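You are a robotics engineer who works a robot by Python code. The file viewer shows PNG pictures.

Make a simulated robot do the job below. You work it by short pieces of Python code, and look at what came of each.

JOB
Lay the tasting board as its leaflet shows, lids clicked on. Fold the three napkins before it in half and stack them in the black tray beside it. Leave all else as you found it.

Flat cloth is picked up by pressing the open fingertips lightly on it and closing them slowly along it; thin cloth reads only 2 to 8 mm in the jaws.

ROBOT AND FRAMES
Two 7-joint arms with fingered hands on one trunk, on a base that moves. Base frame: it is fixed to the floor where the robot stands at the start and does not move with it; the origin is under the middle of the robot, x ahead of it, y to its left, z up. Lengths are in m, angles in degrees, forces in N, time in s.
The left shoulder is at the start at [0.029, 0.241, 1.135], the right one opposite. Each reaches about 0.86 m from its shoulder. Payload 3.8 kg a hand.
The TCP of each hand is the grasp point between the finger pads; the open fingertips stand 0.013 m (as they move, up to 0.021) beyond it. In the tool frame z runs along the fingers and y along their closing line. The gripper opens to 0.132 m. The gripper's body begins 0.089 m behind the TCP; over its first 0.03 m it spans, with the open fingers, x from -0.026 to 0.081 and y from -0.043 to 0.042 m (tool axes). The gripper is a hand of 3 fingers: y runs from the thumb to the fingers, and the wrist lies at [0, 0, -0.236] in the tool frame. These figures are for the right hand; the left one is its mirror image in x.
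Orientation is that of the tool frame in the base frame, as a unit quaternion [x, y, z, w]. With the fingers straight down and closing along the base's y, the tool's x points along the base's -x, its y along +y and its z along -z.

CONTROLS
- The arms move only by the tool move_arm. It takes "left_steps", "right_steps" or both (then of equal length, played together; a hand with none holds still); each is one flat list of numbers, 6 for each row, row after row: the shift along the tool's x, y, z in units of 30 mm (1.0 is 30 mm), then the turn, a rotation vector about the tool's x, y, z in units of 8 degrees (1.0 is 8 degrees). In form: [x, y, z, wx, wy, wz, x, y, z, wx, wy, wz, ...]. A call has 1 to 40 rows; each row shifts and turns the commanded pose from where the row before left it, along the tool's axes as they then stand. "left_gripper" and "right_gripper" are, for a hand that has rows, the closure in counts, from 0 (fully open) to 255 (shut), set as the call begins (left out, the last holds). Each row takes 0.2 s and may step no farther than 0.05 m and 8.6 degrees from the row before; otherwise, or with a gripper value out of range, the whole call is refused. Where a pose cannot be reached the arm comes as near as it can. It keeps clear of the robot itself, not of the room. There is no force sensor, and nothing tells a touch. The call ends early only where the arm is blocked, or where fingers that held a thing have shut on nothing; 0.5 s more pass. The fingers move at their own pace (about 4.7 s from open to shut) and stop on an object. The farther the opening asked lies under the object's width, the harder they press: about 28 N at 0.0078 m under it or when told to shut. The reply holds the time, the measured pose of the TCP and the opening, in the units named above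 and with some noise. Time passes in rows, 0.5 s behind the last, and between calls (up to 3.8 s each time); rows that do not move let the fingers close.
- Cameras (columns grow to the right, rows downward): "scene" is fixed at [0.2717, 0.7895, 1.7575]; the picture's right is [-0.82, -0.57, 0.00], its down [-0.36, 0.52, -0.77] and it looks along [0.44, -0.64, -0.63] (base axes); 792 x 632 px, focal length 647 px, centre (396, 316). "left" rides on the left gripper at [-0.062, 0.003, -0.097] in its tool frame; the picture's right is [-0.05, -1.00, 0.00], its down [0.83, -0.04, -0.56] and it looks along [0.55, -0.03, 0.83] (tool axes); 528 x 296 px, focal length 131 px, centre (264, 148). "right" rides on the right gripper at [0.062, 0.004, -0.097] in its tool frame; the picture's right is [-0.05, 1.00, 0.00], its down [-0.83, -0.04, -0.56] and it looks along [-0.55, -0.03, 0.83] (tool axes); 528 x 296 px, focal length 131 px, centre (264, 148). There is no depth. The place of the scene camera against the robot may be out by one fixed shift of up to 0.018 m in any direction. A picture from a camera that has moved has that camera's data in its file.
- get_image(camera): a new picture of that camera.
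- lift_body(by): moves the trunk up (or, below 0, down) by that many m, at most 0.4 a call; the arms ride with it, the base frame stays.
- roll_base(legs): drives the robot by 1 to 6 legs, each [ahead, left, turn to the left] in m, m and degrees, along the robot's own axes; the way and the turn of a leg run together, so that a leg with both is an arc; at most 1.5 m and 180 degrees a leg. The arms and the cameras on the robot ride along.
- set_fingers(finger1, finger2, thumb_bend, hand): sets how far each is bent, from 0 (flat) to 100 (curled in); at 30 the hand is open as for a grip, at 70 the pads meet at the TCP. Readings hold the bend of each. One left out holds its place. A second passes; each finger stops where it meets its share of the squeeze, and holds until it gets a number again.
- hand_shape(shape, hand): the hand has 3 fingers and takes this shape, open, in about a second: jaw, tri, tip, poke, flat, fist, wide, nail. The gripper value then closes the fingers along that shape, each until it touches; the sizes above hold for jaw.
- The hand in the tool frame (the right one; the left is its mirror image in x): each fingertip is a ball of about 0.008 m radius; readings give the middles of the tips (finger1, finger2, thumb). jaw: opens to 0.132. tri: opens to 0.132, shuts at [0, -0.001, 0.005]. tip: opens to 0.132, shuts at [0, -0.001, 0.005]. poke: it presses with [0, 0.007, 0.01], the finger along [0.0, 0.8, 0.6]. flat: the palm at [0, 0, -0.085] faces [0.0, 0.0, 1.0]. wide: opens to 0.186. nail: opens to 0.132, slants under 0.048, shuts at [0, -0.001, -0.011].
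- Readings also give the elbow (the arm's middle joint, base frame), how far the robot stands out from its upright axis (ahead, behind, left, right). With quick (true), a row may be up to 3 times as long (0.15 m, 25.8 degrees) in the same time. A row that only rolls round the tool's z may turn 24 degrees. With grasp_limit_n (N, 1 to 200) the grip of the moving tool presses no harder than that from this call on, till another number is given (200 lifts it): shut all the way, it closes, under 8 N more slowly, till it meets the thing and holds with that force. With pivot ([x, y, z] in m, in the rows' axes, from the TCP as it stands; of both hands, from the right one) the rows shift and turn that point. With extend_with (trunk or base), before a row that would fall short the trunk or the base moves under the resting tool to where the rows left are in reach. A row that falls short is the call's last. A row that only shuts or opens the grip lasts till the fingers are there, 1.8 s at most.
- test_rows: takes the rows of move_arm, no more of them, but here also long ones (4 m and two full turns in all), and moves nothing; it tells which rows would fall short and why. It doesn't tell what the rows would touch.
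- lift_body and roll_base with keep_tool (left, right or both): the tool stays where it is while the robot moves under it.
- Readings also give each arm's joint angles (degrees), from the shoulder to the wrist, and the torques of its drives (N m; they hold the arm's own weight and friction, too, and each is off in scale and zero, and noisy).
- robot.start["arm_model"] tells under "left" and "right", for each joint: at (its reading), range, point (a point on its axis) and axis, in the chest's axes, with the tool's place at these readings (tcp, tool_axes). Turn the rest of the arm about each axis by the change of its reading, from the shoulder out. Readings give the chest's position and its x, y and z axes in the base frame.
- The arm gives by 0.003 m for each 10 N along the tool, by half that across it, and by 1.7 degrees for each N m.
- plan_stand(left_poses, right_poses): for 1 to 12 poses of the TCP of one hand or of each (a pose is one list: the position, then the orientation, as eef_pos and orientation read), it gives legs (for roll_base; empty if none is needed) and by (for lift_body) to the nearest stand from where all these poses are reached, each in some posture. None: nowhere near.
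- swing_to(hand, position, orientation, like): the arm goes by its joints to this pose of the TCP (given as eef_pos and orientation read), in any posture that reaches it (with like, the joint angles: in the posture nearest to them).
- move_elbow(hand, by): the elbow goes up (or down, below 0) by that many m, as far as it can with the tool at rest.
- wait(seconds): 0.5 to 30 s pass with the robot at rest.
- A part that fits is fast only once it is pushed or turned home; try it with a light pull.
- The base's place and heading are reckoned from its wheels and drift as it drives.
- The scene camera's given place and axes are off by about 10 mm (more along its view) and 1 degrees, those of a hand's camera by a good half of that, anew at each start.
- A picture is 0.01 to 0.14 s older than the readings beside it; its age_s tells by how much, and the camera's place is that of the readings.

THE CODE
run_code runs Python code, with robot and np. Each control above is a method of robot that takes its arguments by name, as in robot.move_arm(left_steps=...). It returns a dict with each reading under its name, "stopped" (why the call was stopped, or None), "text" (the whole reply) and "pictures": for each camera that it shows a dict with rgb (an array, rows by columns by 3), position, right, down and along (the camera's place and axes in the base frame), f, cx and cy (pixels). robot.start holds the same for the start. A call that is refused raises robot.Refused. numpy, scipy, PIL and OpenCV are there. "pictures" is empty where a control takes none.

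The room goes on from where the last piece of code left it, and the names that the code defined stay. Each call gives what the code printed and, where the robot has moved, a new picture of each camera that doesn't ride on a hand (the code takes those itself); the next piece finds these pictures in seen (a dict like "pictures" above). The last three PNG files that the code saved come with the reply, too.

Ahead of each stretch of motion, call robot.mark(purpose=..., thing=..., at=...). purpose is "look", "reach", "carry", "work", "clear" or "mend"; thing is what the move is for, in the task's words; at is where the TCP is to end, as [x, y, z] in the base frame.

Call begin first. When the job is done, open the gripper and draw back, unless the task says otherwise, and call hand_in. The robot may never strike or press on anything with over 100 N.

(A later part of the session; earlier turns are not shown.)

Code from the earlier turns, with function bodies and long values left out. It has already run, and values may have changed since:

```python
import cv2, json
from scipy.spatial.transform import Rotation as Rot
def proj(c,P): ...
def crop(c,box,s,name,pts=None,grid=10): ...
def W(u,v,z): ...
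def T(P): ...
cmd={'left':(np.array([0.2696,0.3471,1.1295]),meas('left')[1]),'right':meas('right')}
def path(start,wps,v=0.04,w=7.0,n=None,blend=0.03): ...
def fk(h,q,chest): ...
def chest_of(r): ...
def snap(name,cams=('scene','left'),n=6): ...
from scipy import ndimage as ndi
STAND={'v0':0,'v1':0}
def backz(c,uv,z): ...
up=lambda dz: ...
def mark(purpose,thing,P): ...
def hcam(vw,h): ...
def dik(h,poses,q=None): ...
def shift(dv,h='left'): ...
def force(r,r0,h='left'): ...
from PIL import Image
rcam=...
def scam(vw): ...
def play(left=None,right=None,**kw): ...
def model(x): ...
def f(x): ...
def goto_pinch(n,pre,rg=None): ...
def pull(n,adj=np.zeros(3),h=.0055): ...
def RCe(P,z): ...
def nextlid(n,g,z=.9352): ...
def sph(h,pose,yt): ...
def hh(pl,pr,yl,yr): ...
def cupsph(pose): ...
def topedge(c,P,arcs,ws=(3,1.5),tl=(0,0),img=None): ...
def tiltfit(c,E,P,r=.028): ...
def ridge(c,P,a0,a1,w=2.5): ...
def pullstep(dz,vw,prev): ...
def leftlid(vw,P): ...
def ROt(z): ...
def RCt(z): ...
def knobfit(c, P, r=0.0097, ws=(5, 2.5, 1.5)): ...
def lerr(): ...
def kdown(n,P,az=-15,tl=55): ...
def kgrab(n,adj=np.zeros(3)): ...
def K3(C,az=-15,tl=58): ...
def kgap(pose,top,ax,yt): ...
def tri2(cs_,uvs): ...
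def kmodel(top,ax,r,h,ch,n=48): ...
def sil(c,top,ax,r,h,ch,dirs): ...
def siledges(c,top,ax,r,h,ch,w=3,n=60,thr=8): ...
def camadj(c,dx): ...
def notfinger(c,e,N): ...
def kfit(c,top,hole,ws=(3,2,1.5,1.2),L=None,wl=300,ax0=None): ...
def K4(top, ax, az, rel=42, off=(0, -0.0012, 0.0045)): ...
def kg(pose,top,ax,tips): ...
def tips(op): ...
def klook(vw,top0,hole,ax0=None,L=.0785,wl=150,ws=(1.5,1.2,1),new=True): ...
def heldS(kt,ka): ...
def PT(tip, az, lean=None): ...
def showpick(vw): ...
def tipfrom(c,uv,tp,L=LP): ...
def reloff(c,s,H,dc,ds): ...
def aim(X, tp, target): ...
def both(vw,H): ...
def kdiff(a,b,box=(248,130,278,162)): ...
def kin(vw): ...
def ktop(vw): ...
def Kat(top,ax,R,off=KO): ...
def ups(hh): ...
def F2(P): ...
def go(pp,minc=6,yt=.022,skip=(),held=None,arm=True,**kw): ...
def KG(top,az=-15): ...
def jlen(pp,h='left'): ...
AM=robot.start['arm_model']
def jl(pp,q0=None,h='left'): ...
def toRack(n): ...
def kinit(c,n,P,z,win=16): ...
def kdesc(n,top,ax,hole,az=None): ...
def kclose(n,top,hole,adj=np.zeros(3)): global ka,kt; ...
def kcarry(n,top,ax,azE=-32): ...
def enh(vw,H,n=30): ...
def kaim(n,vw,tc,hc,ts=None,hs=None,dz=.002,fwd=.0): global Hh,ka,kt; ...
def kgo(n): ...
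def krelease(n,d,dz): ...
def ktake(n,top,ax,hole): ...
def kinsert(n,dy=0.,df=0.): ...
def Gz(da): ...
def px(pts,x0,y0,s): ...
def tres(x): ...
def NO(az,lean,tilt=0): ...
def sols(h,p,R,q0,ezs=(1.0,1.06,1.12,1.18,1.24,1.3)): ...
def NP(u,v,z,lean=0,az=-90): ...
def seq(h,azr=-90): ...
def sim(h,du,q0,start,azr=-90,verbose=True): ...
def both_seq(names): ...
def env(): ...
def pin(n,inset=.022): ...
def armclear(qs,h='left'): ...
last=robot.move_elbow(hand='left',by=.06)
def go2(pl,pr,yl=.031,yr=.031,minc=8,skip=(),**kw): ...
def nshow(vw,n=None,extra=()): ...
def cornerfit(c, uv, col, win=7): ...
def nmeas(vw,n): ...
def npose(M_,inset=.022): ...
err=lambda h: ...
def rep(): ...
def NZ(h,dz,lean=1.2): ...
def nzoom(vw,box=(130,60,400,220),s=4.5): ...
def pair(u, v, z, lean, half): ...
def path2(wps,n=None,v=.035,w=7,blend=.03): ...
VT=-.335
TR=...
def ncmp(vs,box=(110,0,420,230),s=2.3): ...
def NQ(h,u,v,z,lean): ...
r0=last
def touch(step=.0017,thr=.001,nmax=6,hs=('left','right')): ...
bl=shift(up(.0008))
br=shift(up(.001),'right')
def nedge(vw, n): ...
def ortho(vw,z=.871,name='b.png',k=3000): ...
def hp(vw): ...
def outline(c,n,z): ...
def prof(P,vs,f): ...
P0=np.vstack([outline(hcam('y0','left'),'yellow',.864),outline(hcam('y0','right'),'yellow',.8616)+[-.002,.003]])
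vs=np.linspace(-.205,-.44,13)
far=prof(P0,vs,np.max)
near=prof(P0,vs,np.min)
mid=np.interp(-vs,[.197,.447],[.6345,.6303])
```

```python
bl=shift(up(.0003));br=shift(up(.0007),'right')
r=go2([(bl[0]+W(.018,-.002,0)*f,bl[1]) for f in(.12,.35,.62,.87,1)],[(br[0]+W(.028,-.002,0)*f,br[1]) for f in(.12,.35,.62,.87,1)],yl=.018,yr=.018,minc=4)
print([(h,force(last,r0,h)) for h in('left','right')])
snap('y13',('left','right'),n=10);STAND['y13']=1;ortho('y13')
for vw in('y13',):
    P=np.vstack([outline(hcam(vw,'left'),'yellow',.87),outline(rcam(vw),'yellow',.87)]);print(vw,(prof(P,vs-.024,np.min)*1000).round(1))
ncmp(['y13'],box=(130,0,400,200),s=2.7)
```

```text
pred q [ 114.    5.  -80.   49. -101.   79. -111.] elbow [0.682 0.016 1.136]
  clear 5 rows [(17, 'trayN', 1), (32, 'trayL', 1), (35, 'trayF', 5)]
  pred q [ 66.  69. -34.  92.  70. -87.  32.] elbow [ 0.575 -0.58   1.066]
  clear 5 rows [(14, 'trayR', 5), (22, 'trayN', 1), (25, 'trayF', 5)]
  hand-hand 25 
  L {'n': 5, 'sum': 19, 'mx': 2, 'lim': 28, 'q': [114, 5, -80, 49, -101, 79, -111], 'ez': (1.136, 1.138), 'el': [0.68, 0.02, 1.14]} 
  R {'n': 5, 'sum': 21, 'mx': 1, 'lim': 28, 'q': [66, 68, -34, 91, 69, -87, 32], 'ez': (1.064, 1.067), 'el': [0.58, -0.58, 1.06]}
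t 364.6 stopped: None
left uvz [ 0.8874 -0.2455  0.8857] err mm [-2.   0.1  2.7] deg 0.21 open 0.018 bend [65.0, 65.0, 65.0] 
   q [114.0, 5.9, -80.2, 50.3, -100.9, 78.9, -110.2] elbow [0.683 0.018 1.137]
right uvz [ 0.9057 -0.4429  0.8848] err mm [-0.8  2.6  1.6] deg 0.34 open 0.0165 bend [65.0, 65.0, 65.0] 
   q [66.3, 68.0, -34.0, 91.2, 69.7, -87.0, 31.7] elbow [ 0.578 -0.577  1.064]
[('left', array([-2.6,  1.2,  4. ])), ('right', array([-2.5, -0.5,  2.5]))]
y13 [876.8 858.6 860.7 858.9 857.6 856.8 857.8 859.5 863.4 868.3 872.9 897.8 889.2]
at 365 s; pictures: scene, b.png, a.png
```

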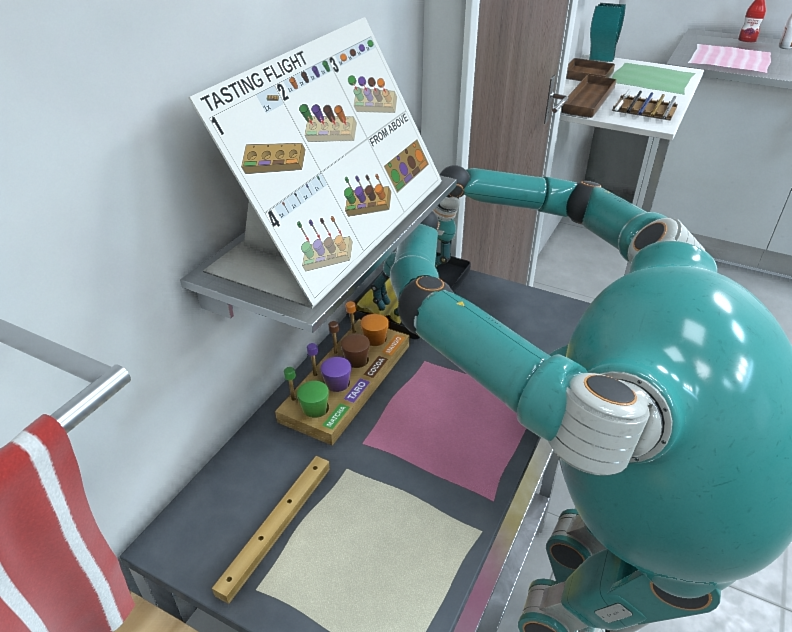

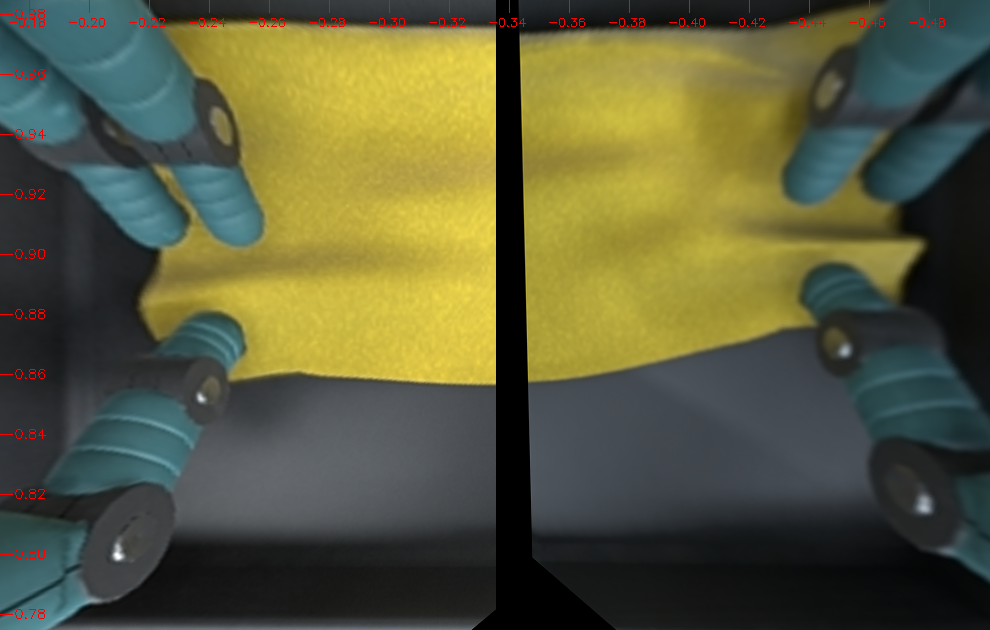

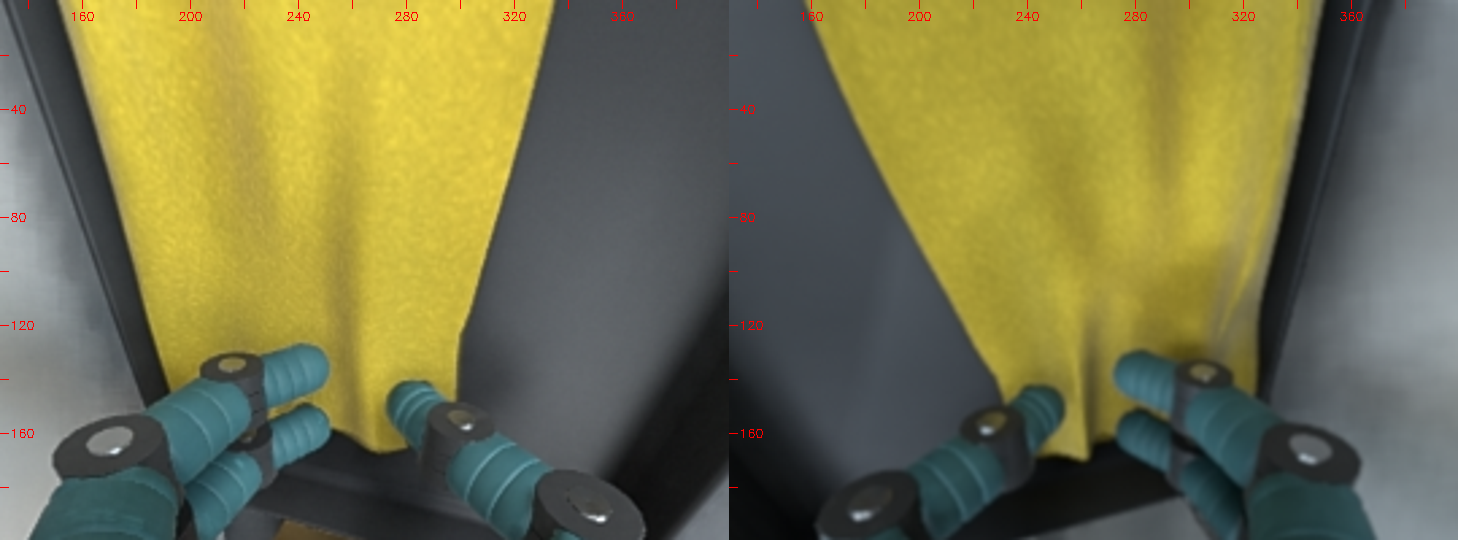

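```python
def dragp(h,d,ln0,ln1,fs):
    p,R=cmd[h];tt=np.array([0,-.018,.004]);X=p+R@tt;return [(X+d*f-NO(-90,ln0+(ln1-ln0)*f)@tt,NO(-90,ln0+(ln1-ln0)*f)) for f in fs]
fs=(.06,.2,.38,.56,.74,.9,1)
L_=dragp('left',W(-.035,.008,0),16,11,fs);R_=dragp('right',W(-.052,.006,0),16,10,fs)
r=go2(L_,R_,yl=.018,yr=.018,minc=3)
print([(h,force(last,r0,h)) for h in('left','right')])
snap('y14',('scene','left','right'),n=10);STAND['y14']=1;ortho('y14')
P=np.vstack([outline(hcam('y14','left'),'yellow',.87),outline(rcam('y14'),'yellow',.87)]);print((prof(P,vs-.018,np.min)*1000).round(1));print((prof(P,vs-.018,np.max)*1000).round(1))
nshow('y14',extra=TR)
```

```text
pred q [ 113.    9.  -79.   57.  -98.   82. -107.] elbow [0.689 0.035 1.136]
  clear 7 rows [(8, 'trayN', 7), (26, 'trayL', 7), (35, 'shelf', 7)]
  pred q [ 63.  72. -33. 100.  75. -92.  37.] elbow [ 0.558 -0.593  1.072]
  clear 7 rows [(7, 'trayN', 7), (14, 'trayR', 1), (26, 'trayF', 1)]
  hand-hand 25 
  L {'n': 7, 'sum': 24, 'mx': 1, 'lim': 28, 'q': [113, 9, -79, 57, -98, 82, -107], 'ez': (1.136, 1.136), 'el': [0.69, 0.03, 1.14]} 
  R {'n': 7, 'sum': 28, 'mx': 1, 'lim': 23, 'q': [63, 72, -33, 98, 74, -92, 36], 'ez': (1.064, 1.069), 'el': [0.56, -0.59, 1.07]}
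t 367.1 stopped: None
left uvz [ 0.8553 -0.2369  0.883 ] err mm [0.2 0.7 1.4] deg 0.25 open 0.018 bend [65.0, 65.0, 65.0] 
   q [112.9, 9.2, -79.1, 58.0, -98.1, 82.0, -106.6] elbow [0.69  0.037 1.137]
right uvz [ 0.8557 -0.4365  0.8827] err mm [0.3 3.  1.2] deg 0.27 open 0.0175 bend [65.0, 65.0, 65.0] 
   q [63.1, 71.3, -32.7, 98.8, 74.4, -91.8, 36.2] elbow [ 0.562 -0.59   1.068]
[('left', array([2.1, 1.7, 2.1])), ('right', array([ 0.9, -0.6,  4. ]))]
[844.9 826.9 828.  828.  826.6 825.1 823.6 823.6 824.  824.1 823.7 843.8 833. ]
[960.7 961.1 960.9 959.9 959.5 959.2 956.7 955.5 953.9 952.5 948.4 938.5 933.4]
at 367 s; pictures: scene, b.png, a.png
```

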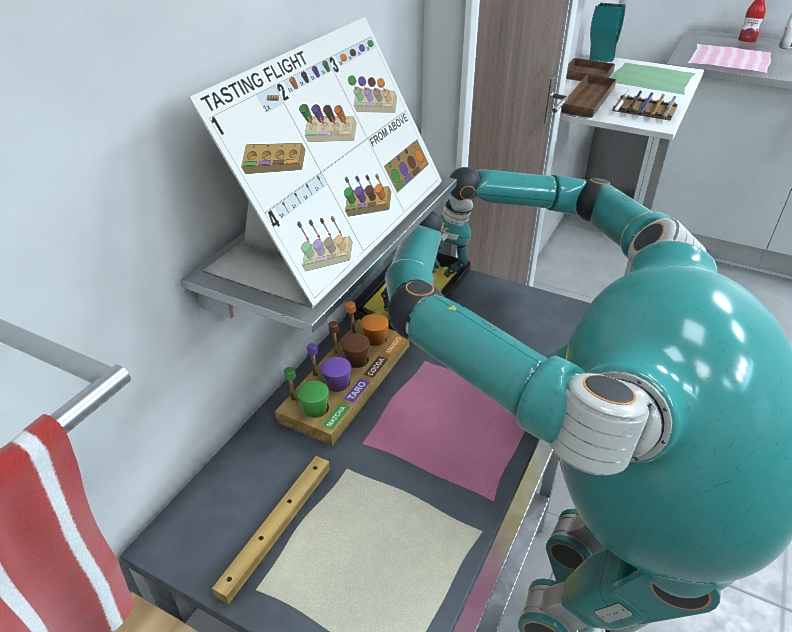

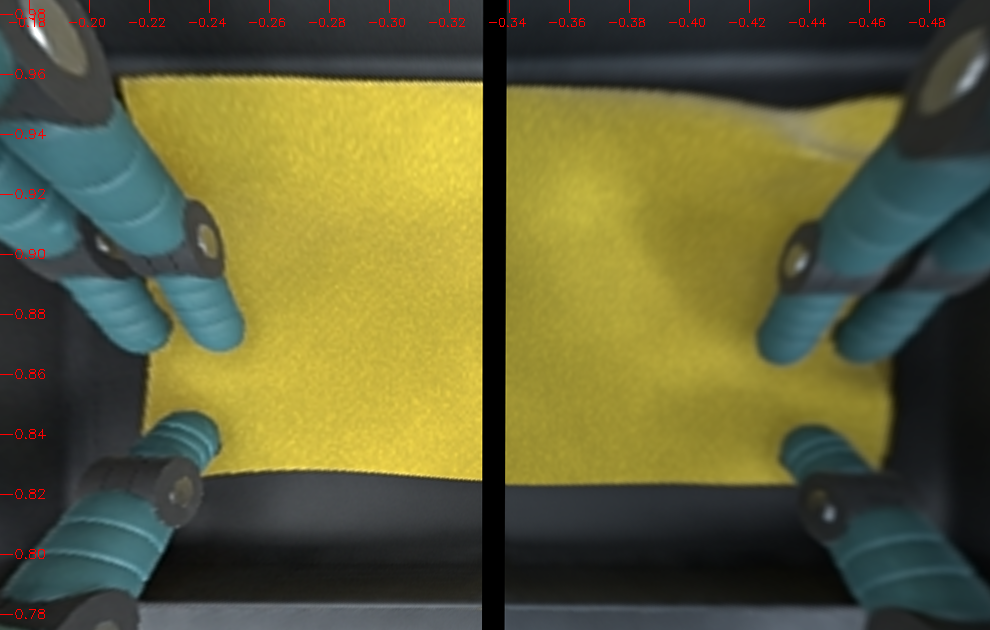

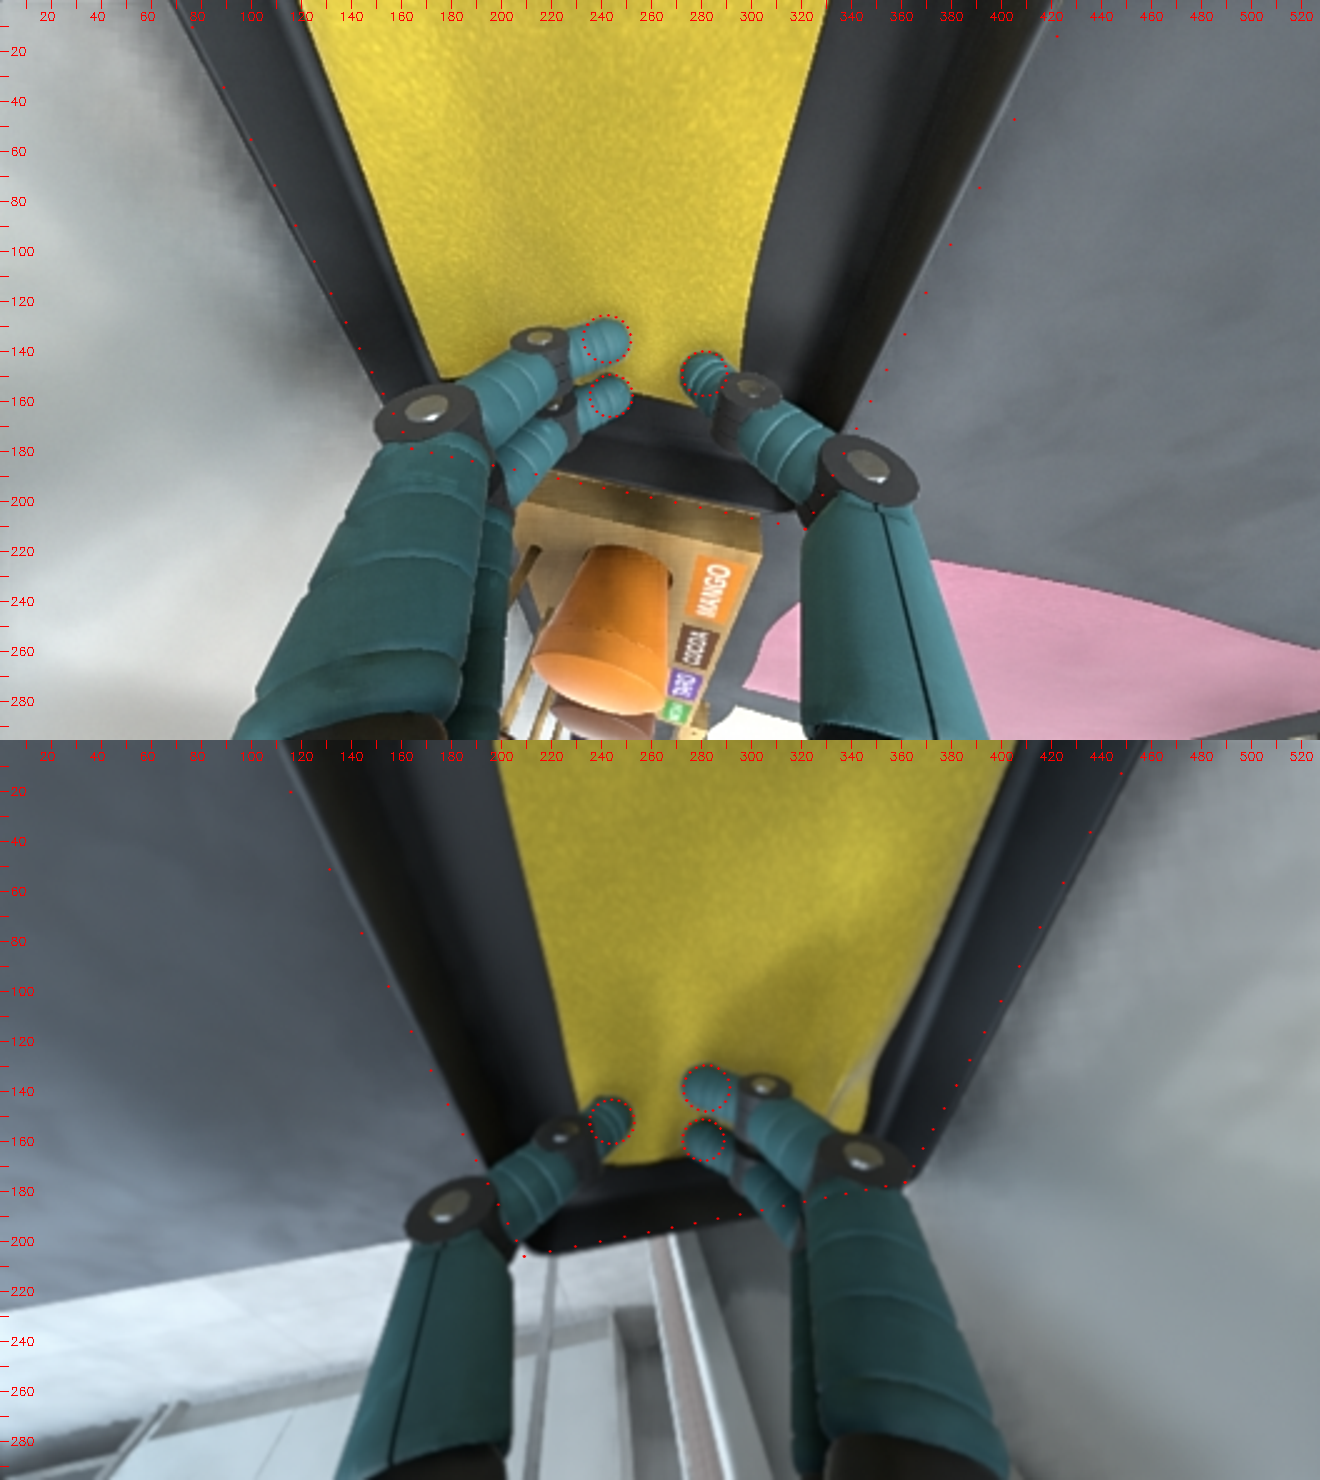

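```python
def wp(h,L): 
    v=T(cmd[h][0])[1]; return [NP(u,v+dv,z,ln) for u,dv,z,ln in L]
Lw=[(.8553,0,.897,13),(.850,0,.918,23),(.80,0,.945,25)]
pl=path(cmd['left'],wp('left',Lw),v=.025,blend=.012);pr=path(cmd['right'],wp('right',Lw),n=len(pl),blend=.012)
for a in pl:print(T(a[0]).round(4))
go2(pl,pr,.018,.018,dry=True)
print(env().keys())
```

```text
[ 0.8552 -0.2376  0.892 ]
[ 0.8531 -0.2376  0.9059]
[ 0.8462 -0.2376  0.9191]
[ 0.8269 -0.2376  0.9305]
[ 0.8093 -0.2376  0.94  ]
[ 0.8    -0.2376  0.945 ]
  pred q [ 120.   16.  -81.   86. -106.   86.  -83.] elbow [0.695 0.06  1.188]
  clear 6 rows [(10, 'trayN', 1), (12, 'shelf', 6), (26, 'trayL', 1)]
  pred q [ 46.  91. -17. 125.  77. -78.  49.] elbow [ 0.475 -0.638  1.134]
  clear 6 rows [(10, 'trayN', 1), (20, 'trayR', 1), (71, 'trayF', 1)]
  hand-hand 27 
  L {'n': 6, 'sum': 81, 'mx': 7, 'lim': 28, 'q': [120, 16, -81, 86, -106, 86, -83], 'ez': (1.143, 1.188), 'el': [0.69, 0.06, 1.19]} 
  R {'n': 6, 'sum': 107, 'mx': 5, 'lim': 20, 'q': [47, 90, -18, 124, 76, -78, 48], 'ez': (1.074, 1.13), 'el': [0.48, -0.64, 1.13]}
dict_keys(['shelf', 'brL', 'brR', 'wall', 'towel', 'rail', 'board', 'rack', 'cupgreen', 'lidgreen', 'stickgreen', 'knobgreen', 'cuppurple', 'lidpurple', 'stickpurple', 'knobpurple', 'cupbrown', 'lidbrown', 'stickbrown', 'knobbrown', 'cuporange', 'lidorange', 'stickorange', 'knoborange', 'trayN', 'trayF', 'trayL', 'trayR'])
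at 367 s; pictures: none, as the robot has not moved
```

```python
Lw=[(.8553,0,.897,13),(.850,0,.918,23),(.795,0,.938,27)]
pl=path(cmd['left'],wp('left',Lw),v=.025,blend=.012);pr=path(cmd['right'],wp('right',Lw),n=len(pl),blend=.012)
mark('clear','yellow napkin',pl[-1][0])
r=go2(pl,pr,.018,.018,minc=8);print(r['stopped'])
snap('y9',('scene','left','right'));STAND['y9']=1
nshow('y9',None,TR if isinstance(TR,list) else [])
ortho('y9');
```

```text
pred q [ 120.   16.  -82.   88. -108.   86.  -80.] elbow [0.695 0.059 1.186]
  clear 6 rows [(10, 'trayN', 1), (13, 'shelf', 6), (26, 'trayL', 1)]
  pred q [ 42.  93. -16. 127.  74. -74.  51.] elbow [ 0.463 -0.641  1.141]
  clear 6 rows [(10, 'trayN', 1), (20, 'trayR', 1), (71, 'trayF', 1)]
  hand-hand 27 
  L {'n': 6, 'sum': 88, 'mx': 7, 'lim': 29, 'q': [120, 16, -82, 88, -108, 86, -80], 'ez': (1.143, 1.186), 'el': [0.69, 0.06, 1.19]} 
  R {'n': 6, 'sum': 121, 'mx': 6, 'lim': 17, 'q': [43, 92, -17, 126, 74, -74, 50], 'ez': (1.074, 1.135), 'el': [0.47, -0.64, 1.14]}
t 368.9 stopped: None
left uvz [ 0.7943 -0.2368  0.938 ] err mm [-0.7  0.8  0. ] deg 0.27 open 0.0173 bend [65.0, 65.0, 65.0] 
   q [119.5, 15.8, -80.9, 88.6, -108.9, 86.9, -80.2] elbow [0.696 0.061 1.181]
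right uvz [ 0.7955 -0.4366  0.9382] err mm [0.5 2.9 0.2] deg 0.35 open 0.0177 bend [65.0, 65.0, 65.0] 
   q [44.0, 92.7, -18.1, 126.3, 74.2, -73.7, 50.8] elbow [ 0.468 -0.64   1.138]
None
at 369 s; pictures: scene, a.png, b.png
```

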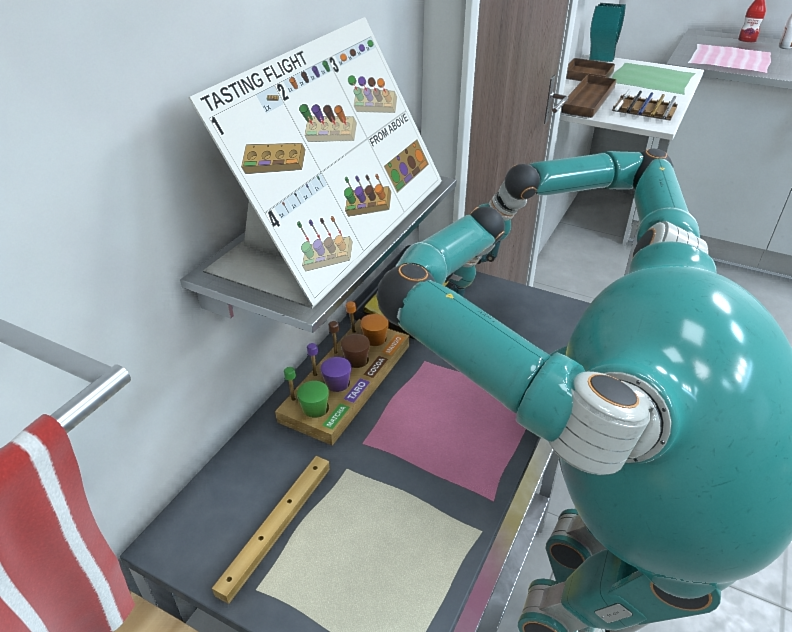

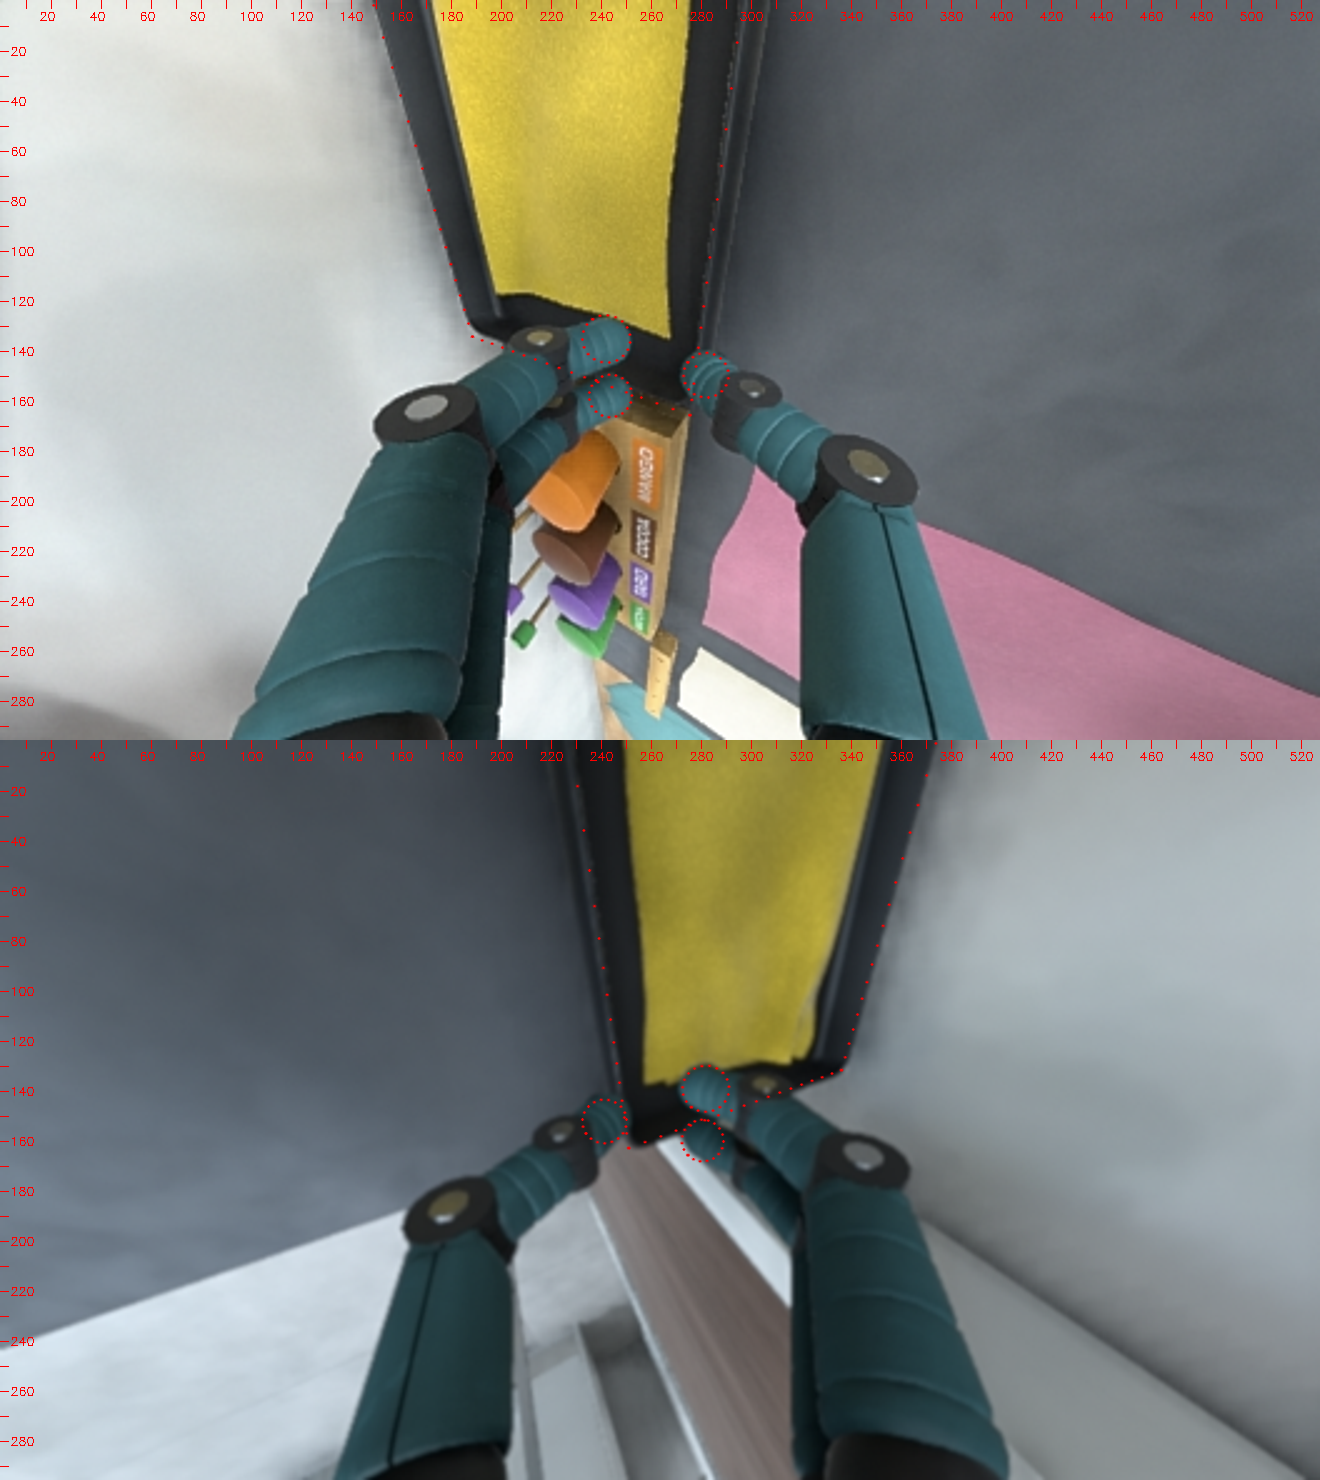

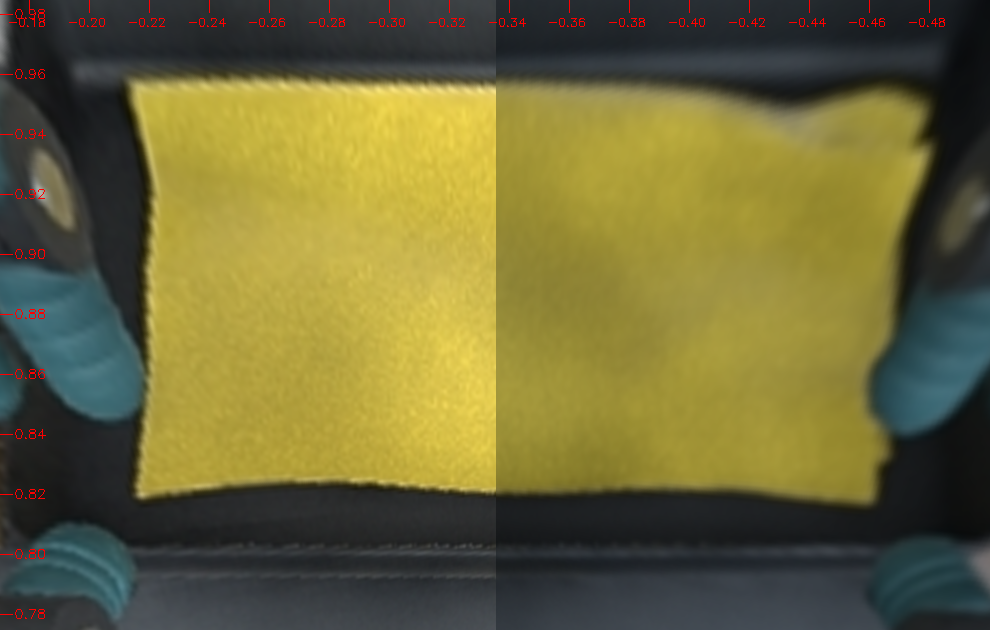

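```python
a,b=pin('pink',.026);print(a,b,np.linalg.norm(a-b))
pl=path(cmd['left'],[NP(.735,-.20,.945,17),NP(.66,.02,.935,5),NQ('left',a[0],a[1],.915,1.2)],v=.04)
pr=path(cmd['right'],[NP(.735,-.402,.945,17),NP(.66,-.182,.935,5),NQ('right',b[0],b[1],.915,1.2)],n=len(pl))
go2(pl,pr,.031,.031,dry=True)
r=play(pl,pr,test=True);print(r['text'][:1200])
```

```text
[0.6333 0.0857] [ 0.63   -0.1114] 0.19708541205779198
  pred q [ 98.  75. -69. 144. -86.  85. -89.] elbow [0.605 0.382 1.172]
  clear 11 rows [(3, 'shelf', 4), (31, 'trayN', 1), (45, 'trayL', 2)]
  pred q [  88.   33.  -53.  130.   84. -112.  110.] elbow [ 0.691 -0.385  1.044]
  clear 11 rows [(37, 'trayN', 1), (55, 'trayR', 1), (74, 'shelf', 6)]
  hand-hand 25 
  L {'n': 11, 'sum': 200, 'mx': 7, 'lim': 0, 'q': [98, 75, -69, 144, -86, 85, -89], 'ez': (1.172, 1.183), 'el': [0.61, 0.38, 1.17]} 
  R {'n': 11, 'sum': 271, 'mx': 8, 'lim': 2, 'q': [87, 33, -53, 129, 83, -112, 109], 'ez': (1.04, 1.142), 'el': [0.69, -0.39, 1.04]}
11 rows: every row is in reach
left fingertips at the last pose, as now bent (base frame): [[0.639, 0.144, 0.91], [0.636, 0.168, 0.91], [0.603, 0.153, 0.91]]
right fingertips at the last pose, as now bent (base frame): [[0.657, -0.029, 0.909], [0.659, -0.053, 0.909], [0.622, -0.045, 0.908]]
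every row is in reach
left fingertips at the last pose, as now bent (base frame): [[0.639, 0.144, 0.91], [0.636, 0.168, 0.91], [0.603, 0.153, 0.91]]
right fingertips at the last pose, as now bent (base frame): [[0.657, -0.029, 0.909], [0.659, -0.053, 0.909], [0.622, -0.045, 0.908]]
at 369 s; pictures: scene
```

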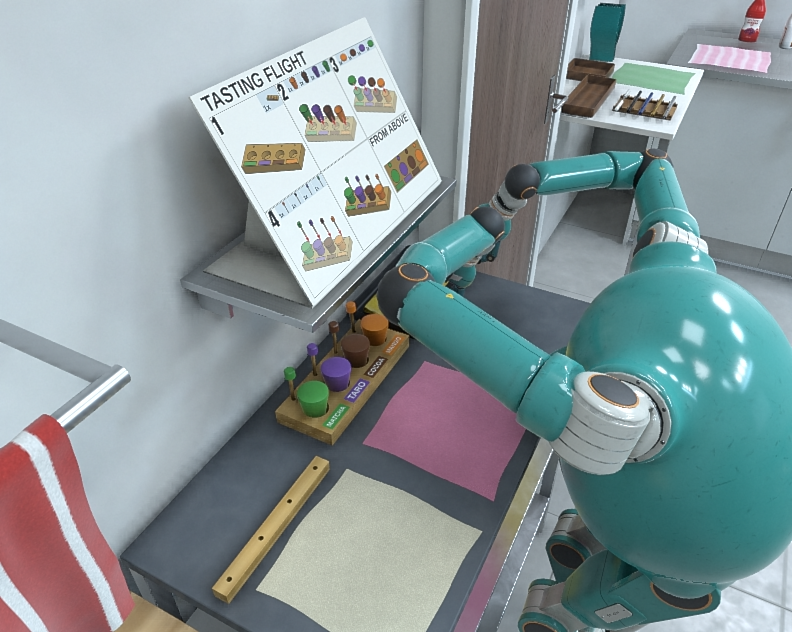

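```python
def nullq(h,q,dz):
    ch=chest_of(last);q=np.array(q,float);p,R,J0=fk(h,q,ch);z0=J0[3][2]
    for it in range(200):
        a,B,J=fk(h,q,ch);Jm=np.zeros((7,7))
        for i in range(7):
            dq=q.copy();dq[i]+=.01;a2,B2,J2=fk(h,dq,ch);Jm[:,i]=np.r_[a2-a,Rot.from_matrix(B2@B.T).as_rotvec(),J2[3][2]-J[3][2]]/.01
        e=np.r_[p-a,Rot.from_matrix(R@B.T).as_rotvec(),np.clip(z0+dz-J[3][2],-.004,.004)]
        if np.abs(e).max()<1e-5:break
        q=q+np.linalg.solve(Jm,e)
    return q
print(np.array(AM['left']['range']).T, np.array(AM['right']['range']).T, env()['shelf'])
def seqL(n,cur,h='left',hang=(.68,1.005,8)):
    a,b=pin(n,.026);m=(a+b)/2;hf=.098*(1 if h=='left' else -1);S=[]
    S.append(path(cur,[NP(.715,VT+hf+.02,.94,18),NP(.645,m[1]+hf-.07,.93,4),NP(m[0],m[1]+hf,.915,1.2)],v=.04))
    S.append(path(S[-1][-1],[NP(m[0],m[1]+hf,.875,1.2)],v=.04))
    S.append(path(S[-1][-1],[NP(m[0],m[1]+hf,.96,1.2),NP(m[0]+.01,m[1]+hf-.03,1.005,2),NP(hang[0],VT+hf,hang[1],hang[2])],v=.04))
    S.append(path(S[-1][-1],[NP(.72,VT+hf,.985,17),NP(.80,VT+hf,.965,28),NP(.87,VT+hf,.952,35),NP(.905,VT+hf,.908,39)],v=.03))
    S.append(path(S[-1][-1],[NP(.89,VT+hf,.94,37),NP(.795,VT+hf,.94,28)],v=.04))
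    return S
for dz in (0,-.02,-.04,-.06):
    q=nullq('left',last['left_joint angles'],dz);cur=cmd['left'];print('dz',dz,q.round())
    for n in('pink','cream'):
        for s in seqL(n,cur):
            qs=dik('left',s,q);j=jl(s,q);print('   ',n,'shelf',armclear(qs),j);q=qs[-1][0];cur=s[-1]
```

```text
[[ -66.  -23. -147.    2. -164. -115. -172.]
 [ 170.  147.  147.  144.  164.  115.  172.]] [[ -66.  -23. -147.    2. -164. -115. -172.]
 [ 170.  147.  147.  144.  164.  115.  172.]] ('b', (0.754, -0.251, 1.207), (1, 0.228, 1.6))
dz 0 [ 120.   16.  -81.   89. -109.   87.  -80.]
    pink shelf 3 {'n': 12, 'sum': 210, 'mx': 7, 'lim': 0, 'q': [97, 75, -68, 144, -86, 86, -88], 'ez': (1.169, 1.182), 'el': [0.6, 0.38, 1.17]}
    pink shelf 104 {'n': 2, 'sum': 22, 'mx': 4, 'lim': 0, 'q': [92, 73, -72, 144, -95, 84, -88], 'ez': (1.147, 1.159), 'el': [0.61, 0.38, 1.15]}
    pink shelf 3 {'n': 13, 'sum': 230, 'mx': 7, 'lim': 0, 'q': [127, 17, -72, 92, -83, 92, -77], 'ez': (1.157, 1.228), 'el': [0.69, 0.06, 1.23]}
    pink shelf 7 {'n': 10, 'sum': 116, 'mx': 4, 'lim': 22, 'q': [119, 12, -93, 73, -118, 73, -85], 'ez': (1.169, 1.228), 'el': [0.69, 0.04, 1.17]}
    pink shelf 9 {'n': 5, 'sum': 61, 'mx': 5, 'lim': 31, 'q': [123, 16, -85, 89, -106, 83, -78], 'ez': (1.179, 1.201), 'el': [0.69, 0.06, 1.2]}
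    cream shelf -2 {'n': 20, 'sum': 382, 'mx': 9, 'lim': 0, 'q': [94, 126, -89, 124, -78, 70, -163], 'ez': (1.202, 1.242), 'el': [0.35, 0.45, 1.24]}
    cream shelf 182 {'n': 2, 'sum': 23, 'mx': 3, 'lim': 9, 'q': [91, 123, -94, 124, -82, 63, -161], 'ez': (1.238, 1.24), 'el': [0.36, 0.45, 1.24]}
    cream shelf 7 {'n': 21, 'sum': 394, 'mx': 9, 'lim': 4, 'q': [129, 18, -75, 93, -81, 90, -77], 'ez': (1.23, 1.243), 'el': [0.68, 0.06, 1.24]}
    cream shelf 7 {'n': 10, 'sum': 116, 'mx': 4, 'lim': 25, 'q': [121, 12, -95, 73, -116, 71, -84], 'ez': (1.178, 1.239), 'el': [0.69, 0.04, 1.18]}
    cream shelf 7 {'n': 5, 'sum': 61, 'mx': 5, 'lim': 33, 'q': [125, 16, -88, 89, -104, 81, -78], 'ez': (1.188, 1.212), 'el': [0.69, 0.06, 1.21]}
dz -0.02 [ 116.   15.  -77.   89. -113.   91.  -82.]
    pink shelf 19 {'n': 12, 'sum': 222, 'mx': 7, 'lim': 0, 'q': [90, 73, -59, 144, -87, 91, -88], 'ez': (1.14, 1.161), 'el': [0.61, 0.38, 1.14]}
    pink shelf 107 {'n': 2, 'sum': 21, 'mx': 4, 'lim': 0, 'q': [85, 71, -64, 144, -95, 89, -88], 'ez': (1.119, 1.132), 'el': [0.61, 0.38, 1.12]}
    pink shelf -2 {'n': 13, 'sum': 238, 'mx': 7, 'lim': 0, 'q': [123, 16, -68, 92, -87, 97, -77], 'ez': (1.13, 1.207), 'el': [0.69, 0.06, 1.21]}
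    pink shelf 9 {'n': 10, 'sum': 118, 'mx': 4, 'lim': 17, 'q': [116, 12, -88, 73, -122, 76, -87], 'ez': (1.154, 1.206), 'el': [0.7, 0.05, 1.15]}
    pink shelf 11 {'n': 5, 'sum': 61, 'mx': 5, 'lim': 27, 'q': [119, 16, -81, 89, -110, 88, -80], 'ez': (1.163, 1.181), 'el': [0.7, 0.06, 1.18]}
    cream shelf 3 {'n': 20, 'sum': 412, 'mx': 9, 'lim': 0, 'q': [84, 126, -80, 124, -76, 67, -164], 'ez': (1.176, 1.255), 'el': [0.35, 0.45, 1.25]}
    cream shelf 182 {'n': 2, 'sum': 23, 'mx': 3, 'lim': 8, 'q': [81, 123, -85, 124, -80, 60, -162], 'ez': (1.248, 1.252), 'el': [0.37, 0.45, 1.25]}
    cream shelf 0 {'n': 21, 'sum': 428, 'mx': 9, 'lim': 4, 'q': [124, 17, -69, 92, -85, 95, -77], 'ez': (1.204, 1.258), 'el': [0.69, 0.06, 1.22]}
    cream shelf 9 {'n': 10, 'sum': 117, 'mx': 4, 'lim': 19, 'q': [117, 12, -90, 73, -121, 75, -86], 'ez': (1.16, 1.215), 'el': [0.69, 0.05, 1.16]}
    cream shelf 10 {'n': 5, 'sum': 61, 'mx': 5, 'lim': 29, 'q': [121, 16, -83, 89, -108, 86, -79], 'ez': (1.17, 1.189), 'el': [0.69, 0.06, 1.19]}
dz -0.04 [ 112.   14.  -72.   88. -117.   95.  -84.]
    pink shelf 34 {'n': 12, 'sum': 233, 'mx': 7, 'lim': 0, 'q': [82, 69, -51, 144, -88, 97, -88], 'ez': (1.108, 1.14), 'el': [0.61, 0.38, 1.11]}
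    pink shelf 107 {'n': 2, 'sum': 22, 'mx': 4, 'lim': 0, 'q': [77, 68, -55, 143, -96, 95, -89], 'ez': (1.088, 1.1), 'el': [0.6, 0.38, 1.09]}
    pink shelf 4 {'n': 13, 'sum': 248, 'mx': 7, 'lim': 0, 'q': [119, 14, -63, 92, -91, 102, -77], 'ez': (1.098, 1.185), 'el': [0.69, 0.05, 1.19]}
    pink shelf 11 {'n': 10, 'sum': 121, 'mx': 4, 'lim': 13, 'q': [113, 12, -84, 73, -126, 79, -89], 'ez': (1.138, 1.185), 'el': [0.7, 0.05, 1.14]}
    pink shelf 20 {'n': 5, 'sum': 61, 'mx': 5, 'lim': 23, 'q': [116, 15, -77, 89, -114, 92, -81], 'ez': (1.147, 1.161), 'el': [0.7, 0.06, 1.16]}
    cream shelf 19 {'n': 20, 'sum': 445, 'mx': 10, 'lim': 0, 'q': [73, 127, -72, 123, -73, 64, -165], 'ez': (1.147, 1.269), 'el': [0.36, 0.44, 1.27]}
    cream shelf 182 {'n': 2, 'sum': 23, 'mx': 3, 'lim': 7, 'q': [70, 123, -75, 124, -78, 58, -162], 'ez': (1.259, 1.264), 'el': [0.37, 0.44, 1.26]}
    cream shelf 0 {'n': 21, 'sum': 471, 'mx': 10, 'lim': 5, 'q': [120, 15, -65, 92, -89, 100, -77], 'ez': (1.172, 1.275), 'el': [0.69, 0.05, 1.19]}
    cream shelf 10 {'n': 10, 'sum': 120, 'mx': 4, 'lim': 14, 'q': [114, 12, -85, 73, -125, 78, -88], 'ez': (1.143, 1.191), 'el': [0.7, 0.05, 1.14]}
    cream shelf 17 {'n': 5, 'sum': 61, 'mx': 5, 'lim': 24, 'q': [117, 15, -78, 89, -113, 90, -81], 'ez': (1.152, 1.167), 'el': [0.7, 0.06, 1.17]}
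dz -0.06 [ 109.   13.  -68.   88. -121.   98.  -86.]
    pink shelf 50 {'n': 12, 'sum': 241, 'mx': 7, 'lim': 0, 'q': [75, 65, -42, 143, -89, 104, -88], 'ez': (1.072, 1.12), 'el': [0.61, 0.37, 1.08]}
    pink shelf 107 {'n': 2, 'sum': 23, 'mx': 4, 'lim': 0, 'q': [70, 64, -46, 143, -98, 102, -90], 'ez': (1.052, 1.064), 'el': [0.6, 0.38, 1.05]}
    pink shelf 19 {'n': 13, 'sum': 256, 'mx': 7, 'lim': 0, 'q': [115, 12, -59, 92, -95, 106, -77], 'ez': (1.062, 1.163), 'el': [0.69, 0.05, 1.16]}
    pink shelf 21 {'n': 10, 'sum': 124, 'mx': 4, 'lim': 8, 'q': [110, 12, -80, 73, -130, 82, -91], 'ez': (1.123, 1.163), 'el': [0.7, 0.05, 1.12]}
    pink shelf 32 {'n': 5, 'sum': 62, 'mx': 5, 'lim': 19, 'q': [112, 14, -72, 89, -118, 95, -83], 'ez': (1.132, 1.143), 'el': [0.7, 0.06, 1.14]}
    cream shelf 34 {'n': 20, 'sum': 487, 'mx': 10, 'lim': 0, 'q': [61, 128, -62, 123, -70, 60, -166], 'ez': (1.117, 1.286), 'el': [0.36, 0.43, 1.29]}
    cream shelf 182 {'n': 2, 'sum': 23, 'mx': 2, 'lim': 5, 'q': [58, 124, -65, 123, -75, 55, -163], 'ez': (1.272, 1.279), 'el': [0.38, 0.44, 1.27]}
    cream shelf 15 {'n': 21, 'sum': 532, 'mx': 14, 'lim': 4, 'q': [116, 12, -60, 92, -94, 105, -77], 'ez': (1.138, 1.297), 'el': [0.69, 0.05, 1.17]}
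    cream shelf 19 {'n': 10, 'sum': 124, 'mx': 4, 'lim': 9, 'q': [111, 12, -80, 73, -129, 81, -90], 'ez': (1.126, 1.167), 'el': [0.7, 0.05, 1.13]}
    cream shelf 30 {'n': 5, 'sum': 62, 'mx': 5, 'lim': 20, 'q': [113, 14, -73, 89, -117, 95, -83], 'ez': (1.135, 1.146), 'el': [0.7, 0.06, 1.15]}
at 369 s; pictures: none, as the robot has not moved
```

```python
ch=chest_of(last)
for h in('left','right'):
    print(h,T(np.array(fk(h,last[h+'_joint angles'],ch)[2])).round(3).tolist())
```

```text
left [[0.359, 0.085, 1.121], [0.386, 0.145, 1.142], [0.481, 0.128, 1.155], [0.696, 0.061, 1.182], [0.713, -0.037, 1.174], [0.687, -0.236, 1.149], [0.712, -0.236, 1.1]]
right [[0.359, -0.263, 1.121], [0.374, -0.33, 1.121], [0.394, -0.425, 1.125], [0.468, -0.64, 1.138], [0.553, -0.589, 1.143], [0.689, -0.438, 1.149], [0.713, -0.438, 1.1]]
at 369 s; pictures: none, as the robot has not moved
```

```python
def fake(ahead,left,turn):
    x,y,hd=last['robot x, y, heading'];c=np.array([x,y,0.]);Rh=Rot.from_euler('z',hd,degrees=True).as_matrix();Rt=Rot.from_euler('z',turn,degrees=True).as_matrix()
    cp,cR=chest_of(last);L=dict(last);L['chest position']=c+Rh@np.array([ahead,left,0])+Rt@(cp-c);L['chest axes']=(Rt@cR).T;return L
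def trial(ahead,left,turn,dz=0,dzr=0):
    global last
    real=last;q0={'left':nullq('left',last['left_joint angles'],dz),'right':nullq('right',last['right_joint angles'],dzr)}
    last=fake(ahead,left,turn);print('== stand',ahead,left,turn,dz,dzr)
    try:
        for h in('left','right'):
            cur=cmd[h];q=dik(h,[cur,cur],q0[h])[-1][0];lo,hi=np.array(AM[h]['range']).T
            for n in('pink','cream'):
                sh=[];Q=[];E=[]
                for k,s in enumerate(seqL(n,cur,h)):
                    qs=dik(h,s,q);sh.append(armclear(qs));Q+=[a for a,b in qs];E+=[T(b[3]) for a,b in qs];q=qs[-1][0];cur=s[-1]
                    if k==1:qg=q
                Q=np.array(Q);E=np.array(E);print('  ',h,n,'shelf',sh,'margin',np.minimum(Q-lo,hi-Q).min(0).round().astype(int),'grasp q',qg.round().astype(int),'ez',E[:,2].min().round(2),E[:,2].max().round(2))
    finally: last=real
trial(0,0,0)
trial(0,0,6)
trial(-.015,0,8)
trial(-.02,0,12)
```

```text
== stand 0 0 0 0 0
   left pink shelf [3, 104, 3, 7, 9] margin [43 35 54  0 46 22 83] grasp q [ 92  73 -72 144 -95  84 -88] ez 1.15 1.23
   left cream shelf [-2, 182, 7, 7, 7] margin [41 20 52  0 48 25  9] grasp q [  91  123  -94  124  -82   63 -161] ez 1.18 1.24
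   right pink shelf [87, 106, 55, 152, 157] margin [76 50 90  2 62 -4 61] grasp q [  84   32  -57  128   77 -110  107] ez 1.0 1.16
   right cream shelf [82, 107, 57, 152, 157] margin [ 55   3  90   3  69 -26  64] grasp q [ 105  -20  -57   56   63 -101   91] ez 0.93 1.13
== stand 0 0 6 0 0
   left pink shelf [25, 107, 27, 19, 24] margin [42 27 55  5 47 21 80] grasp q [ 94  65 -73 139 -95  85 -91] ez 1.14 1.23
   left cream shelf [23, 182, 35, 17, 21] margin [38 27 51  5 51 27 11] grasp q [  92  113  -89  121  -83   66 -159] ez 1.18 1.25
   right pink shelf [87, 95, 75, 152, 157] margin [ 48 -37  95   1  25   6  85] grasp q [-18 184  45 127 129 -29  87] ez 1.04 1.39
   right cream shelf [72, 107, 36, 152, 157] margin [ 55  12  85  -2  61 -16  57] grasp q [106 -11 -62  64  71 -99  98] ez 0.94 1.15
== stand -0.015 0 8 0 0
   left pink shelf [47, 107, 50, 23, 31] margin [41 23 56 10 48 21 76] grasp q [ 96  62 -73 134 -94  85 -95] ez 1.14 1.22
   left cream shelf [46, 182, 58, 22, 28] margin [38 23 51 10 53 27 12] grasp q [  92  107  -87  117  -82   68 -159] ez 1.17 1.25
   right pink shelf [87, 98, 75, 152, 157] margin [ 49 -37 101   0  22 -28  90] grasp q [-17 184  41 127 135 -27  81] ez 0.92 1.4
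   right cream shelf [82, 107, 69, 116, 124] margin [  67    6   72    0   11 -144   50] grasp q [  93  -17  -43   63   45 -112   89] ez 0.93 1.08
== stand -0.02 0 12 0 0
   left pink shelf [52, 107, 66, 23, 35] margin [40 16 57 15 50 20 71] grasp q [ 97  57 -74 129 -94  86 -98] ez 1.13 1.22
   left cream shelf [55, 182, 66, 23, 33] margin [36 16 51 14 56 26 13] grasp q [  93  100  -84  113  -83   71 -158] ez 1.16 1.25
   right pink shelf [76, 90, 38, 152, 157] margin [76  8 89 -4 46  5 56] grasp q [  83   48  -58  135   81 -103  113] ez 1.05 1.32
   right cream shelf [68, 102, 31, 152, 157] margin [ 57  16  84  -3  60 -14  56] grasp q [104  -3 -63  68  72 -99 101] ez 0.95 1.3
at 369 s; pictures: none, as the robot has not moved
```

```python
def seqL(n,cur,h='left',hang=(.70,1.005,8)):
    a,b=pin(n,.026);m=(a+b)/2;hf=.098*(1 if h=='left' else -1);S=[]
    S.append(path(cur,[NP(.735,VT+hf+.05,.945,15),NP(.69,-.17+hf,.94,5),NP(m[0],m[1]+hf,.915,1.2)],v=.04))
    S.append(path(S[-1][-1],[NP(m[0],m[1]+hf,.875,1.2)],v=.04))
    S.append(path(S[-1][-1],[NP(m[0],m[1]+hf,.96,1.2),NP(m[0]+.01,m[1]+hf-.02,1.005,2),NP(.68,-.18+hf,1.005,3),NP(hang[0],VT+hf,hang[1],hang[2])],v=.04))
    S.append(path(S[-1][-1],[NP(.73,VT+hf,.985,17),NP(.80,VT+hf,.965,28),NP(.87,VT+hf,.952,35),NP(.905,VT+hf,.908,39)],v=.03))
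    S.append(path(S[-1][-1],[NP(.89,VT+hf,.94,37),NP(.795,VT+hf,.94,28)],v=.04))
    return S
trial(-.018,0,4)
trial(-.025,0,4)
trial(-.025,0.02,4)
```

```text
== stand -0.018 0 4 0 0
   left pink shelf [34, 107, 36, 22, 28] margin [43 29 56  7 47 21 78] grasp q [ 94  67 -73 137 -94  85 -93] ez 1.14 1.22
   left cream shelf [32, 182, 38, 21, 26] margin [42 29 53 10 49 23 11] grasp q [  87  113  -84  119  -81   65 -160] ez 1.16 1.24
   right pink shelf [53, 107, 50, 152, 157] margin [77 47 92 10 63 -4 62] grasp q [  82   37  -55  129   77 -109  106] ez 1.01 1.17
   right cream shelf [51, 107, 45, 152, 157] margin [ 54   9  89  10  67 -17  65] grasp q [ 105  -14  -58   58   66 -100   92] ez 0.95 1.13
== stand -0.025 0 4 0 0
   left pink shelf [41, 107, 42, 22, 30] margin [43 28 56  8 47 21 77] grasp q [ 94  67 -73 135 -94  84 -94] ez 1.14 1.22
   left cream shelf [39, 182, 45, 22, 29] margin [42 28 54 11 49 23 11] grasp q [  87  112  -84  118  -81   66 -160] ez 1.16 1.24
   right pink shelf [53, 107, 50, 152, 157] margin [77 49 92 11 64 -4 63] grasp q [  81   37  -55  127   77 -109  104] ez 1.01 1.16
   right cream shelf [51, 107, 47, 152, 157] margin [ 54   9  89  11  68 -16  67] grasp q [105 -14 -58  56  66 -99  91] ez 0.96 1.14
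== stand -0.025 0.02 4 0 0
   left pink shelf [41, 107, 42, 22, 32] margin [43 24 56  9 48 20 76] grasp q [ 95  63 -73 134 -94  86 -91] ez 1.13 1.22
   left cream shelf [39, 182, 45, 22, 31] margin [41 24 54 11 51 23 15] grasp q [  86  111  -82  120  -82   66 -155] ez 1.16 1.23
   right pink shelf [53, 107, 50, 152, 157] margin [78 44 94 10 63 -4 64] grasp q [  80   40  -53  130   77 -110  103] ez 1.01 1.19
   right cream shelf [51, 107, 47, 152, 157] margin [ 57  13  88  11  68 -16  66] grasp q [ 103  -10  -59   64   67 -101   94] ez 0.96 1.13
at 369 s; pictures: none, as the robot has not moved
```

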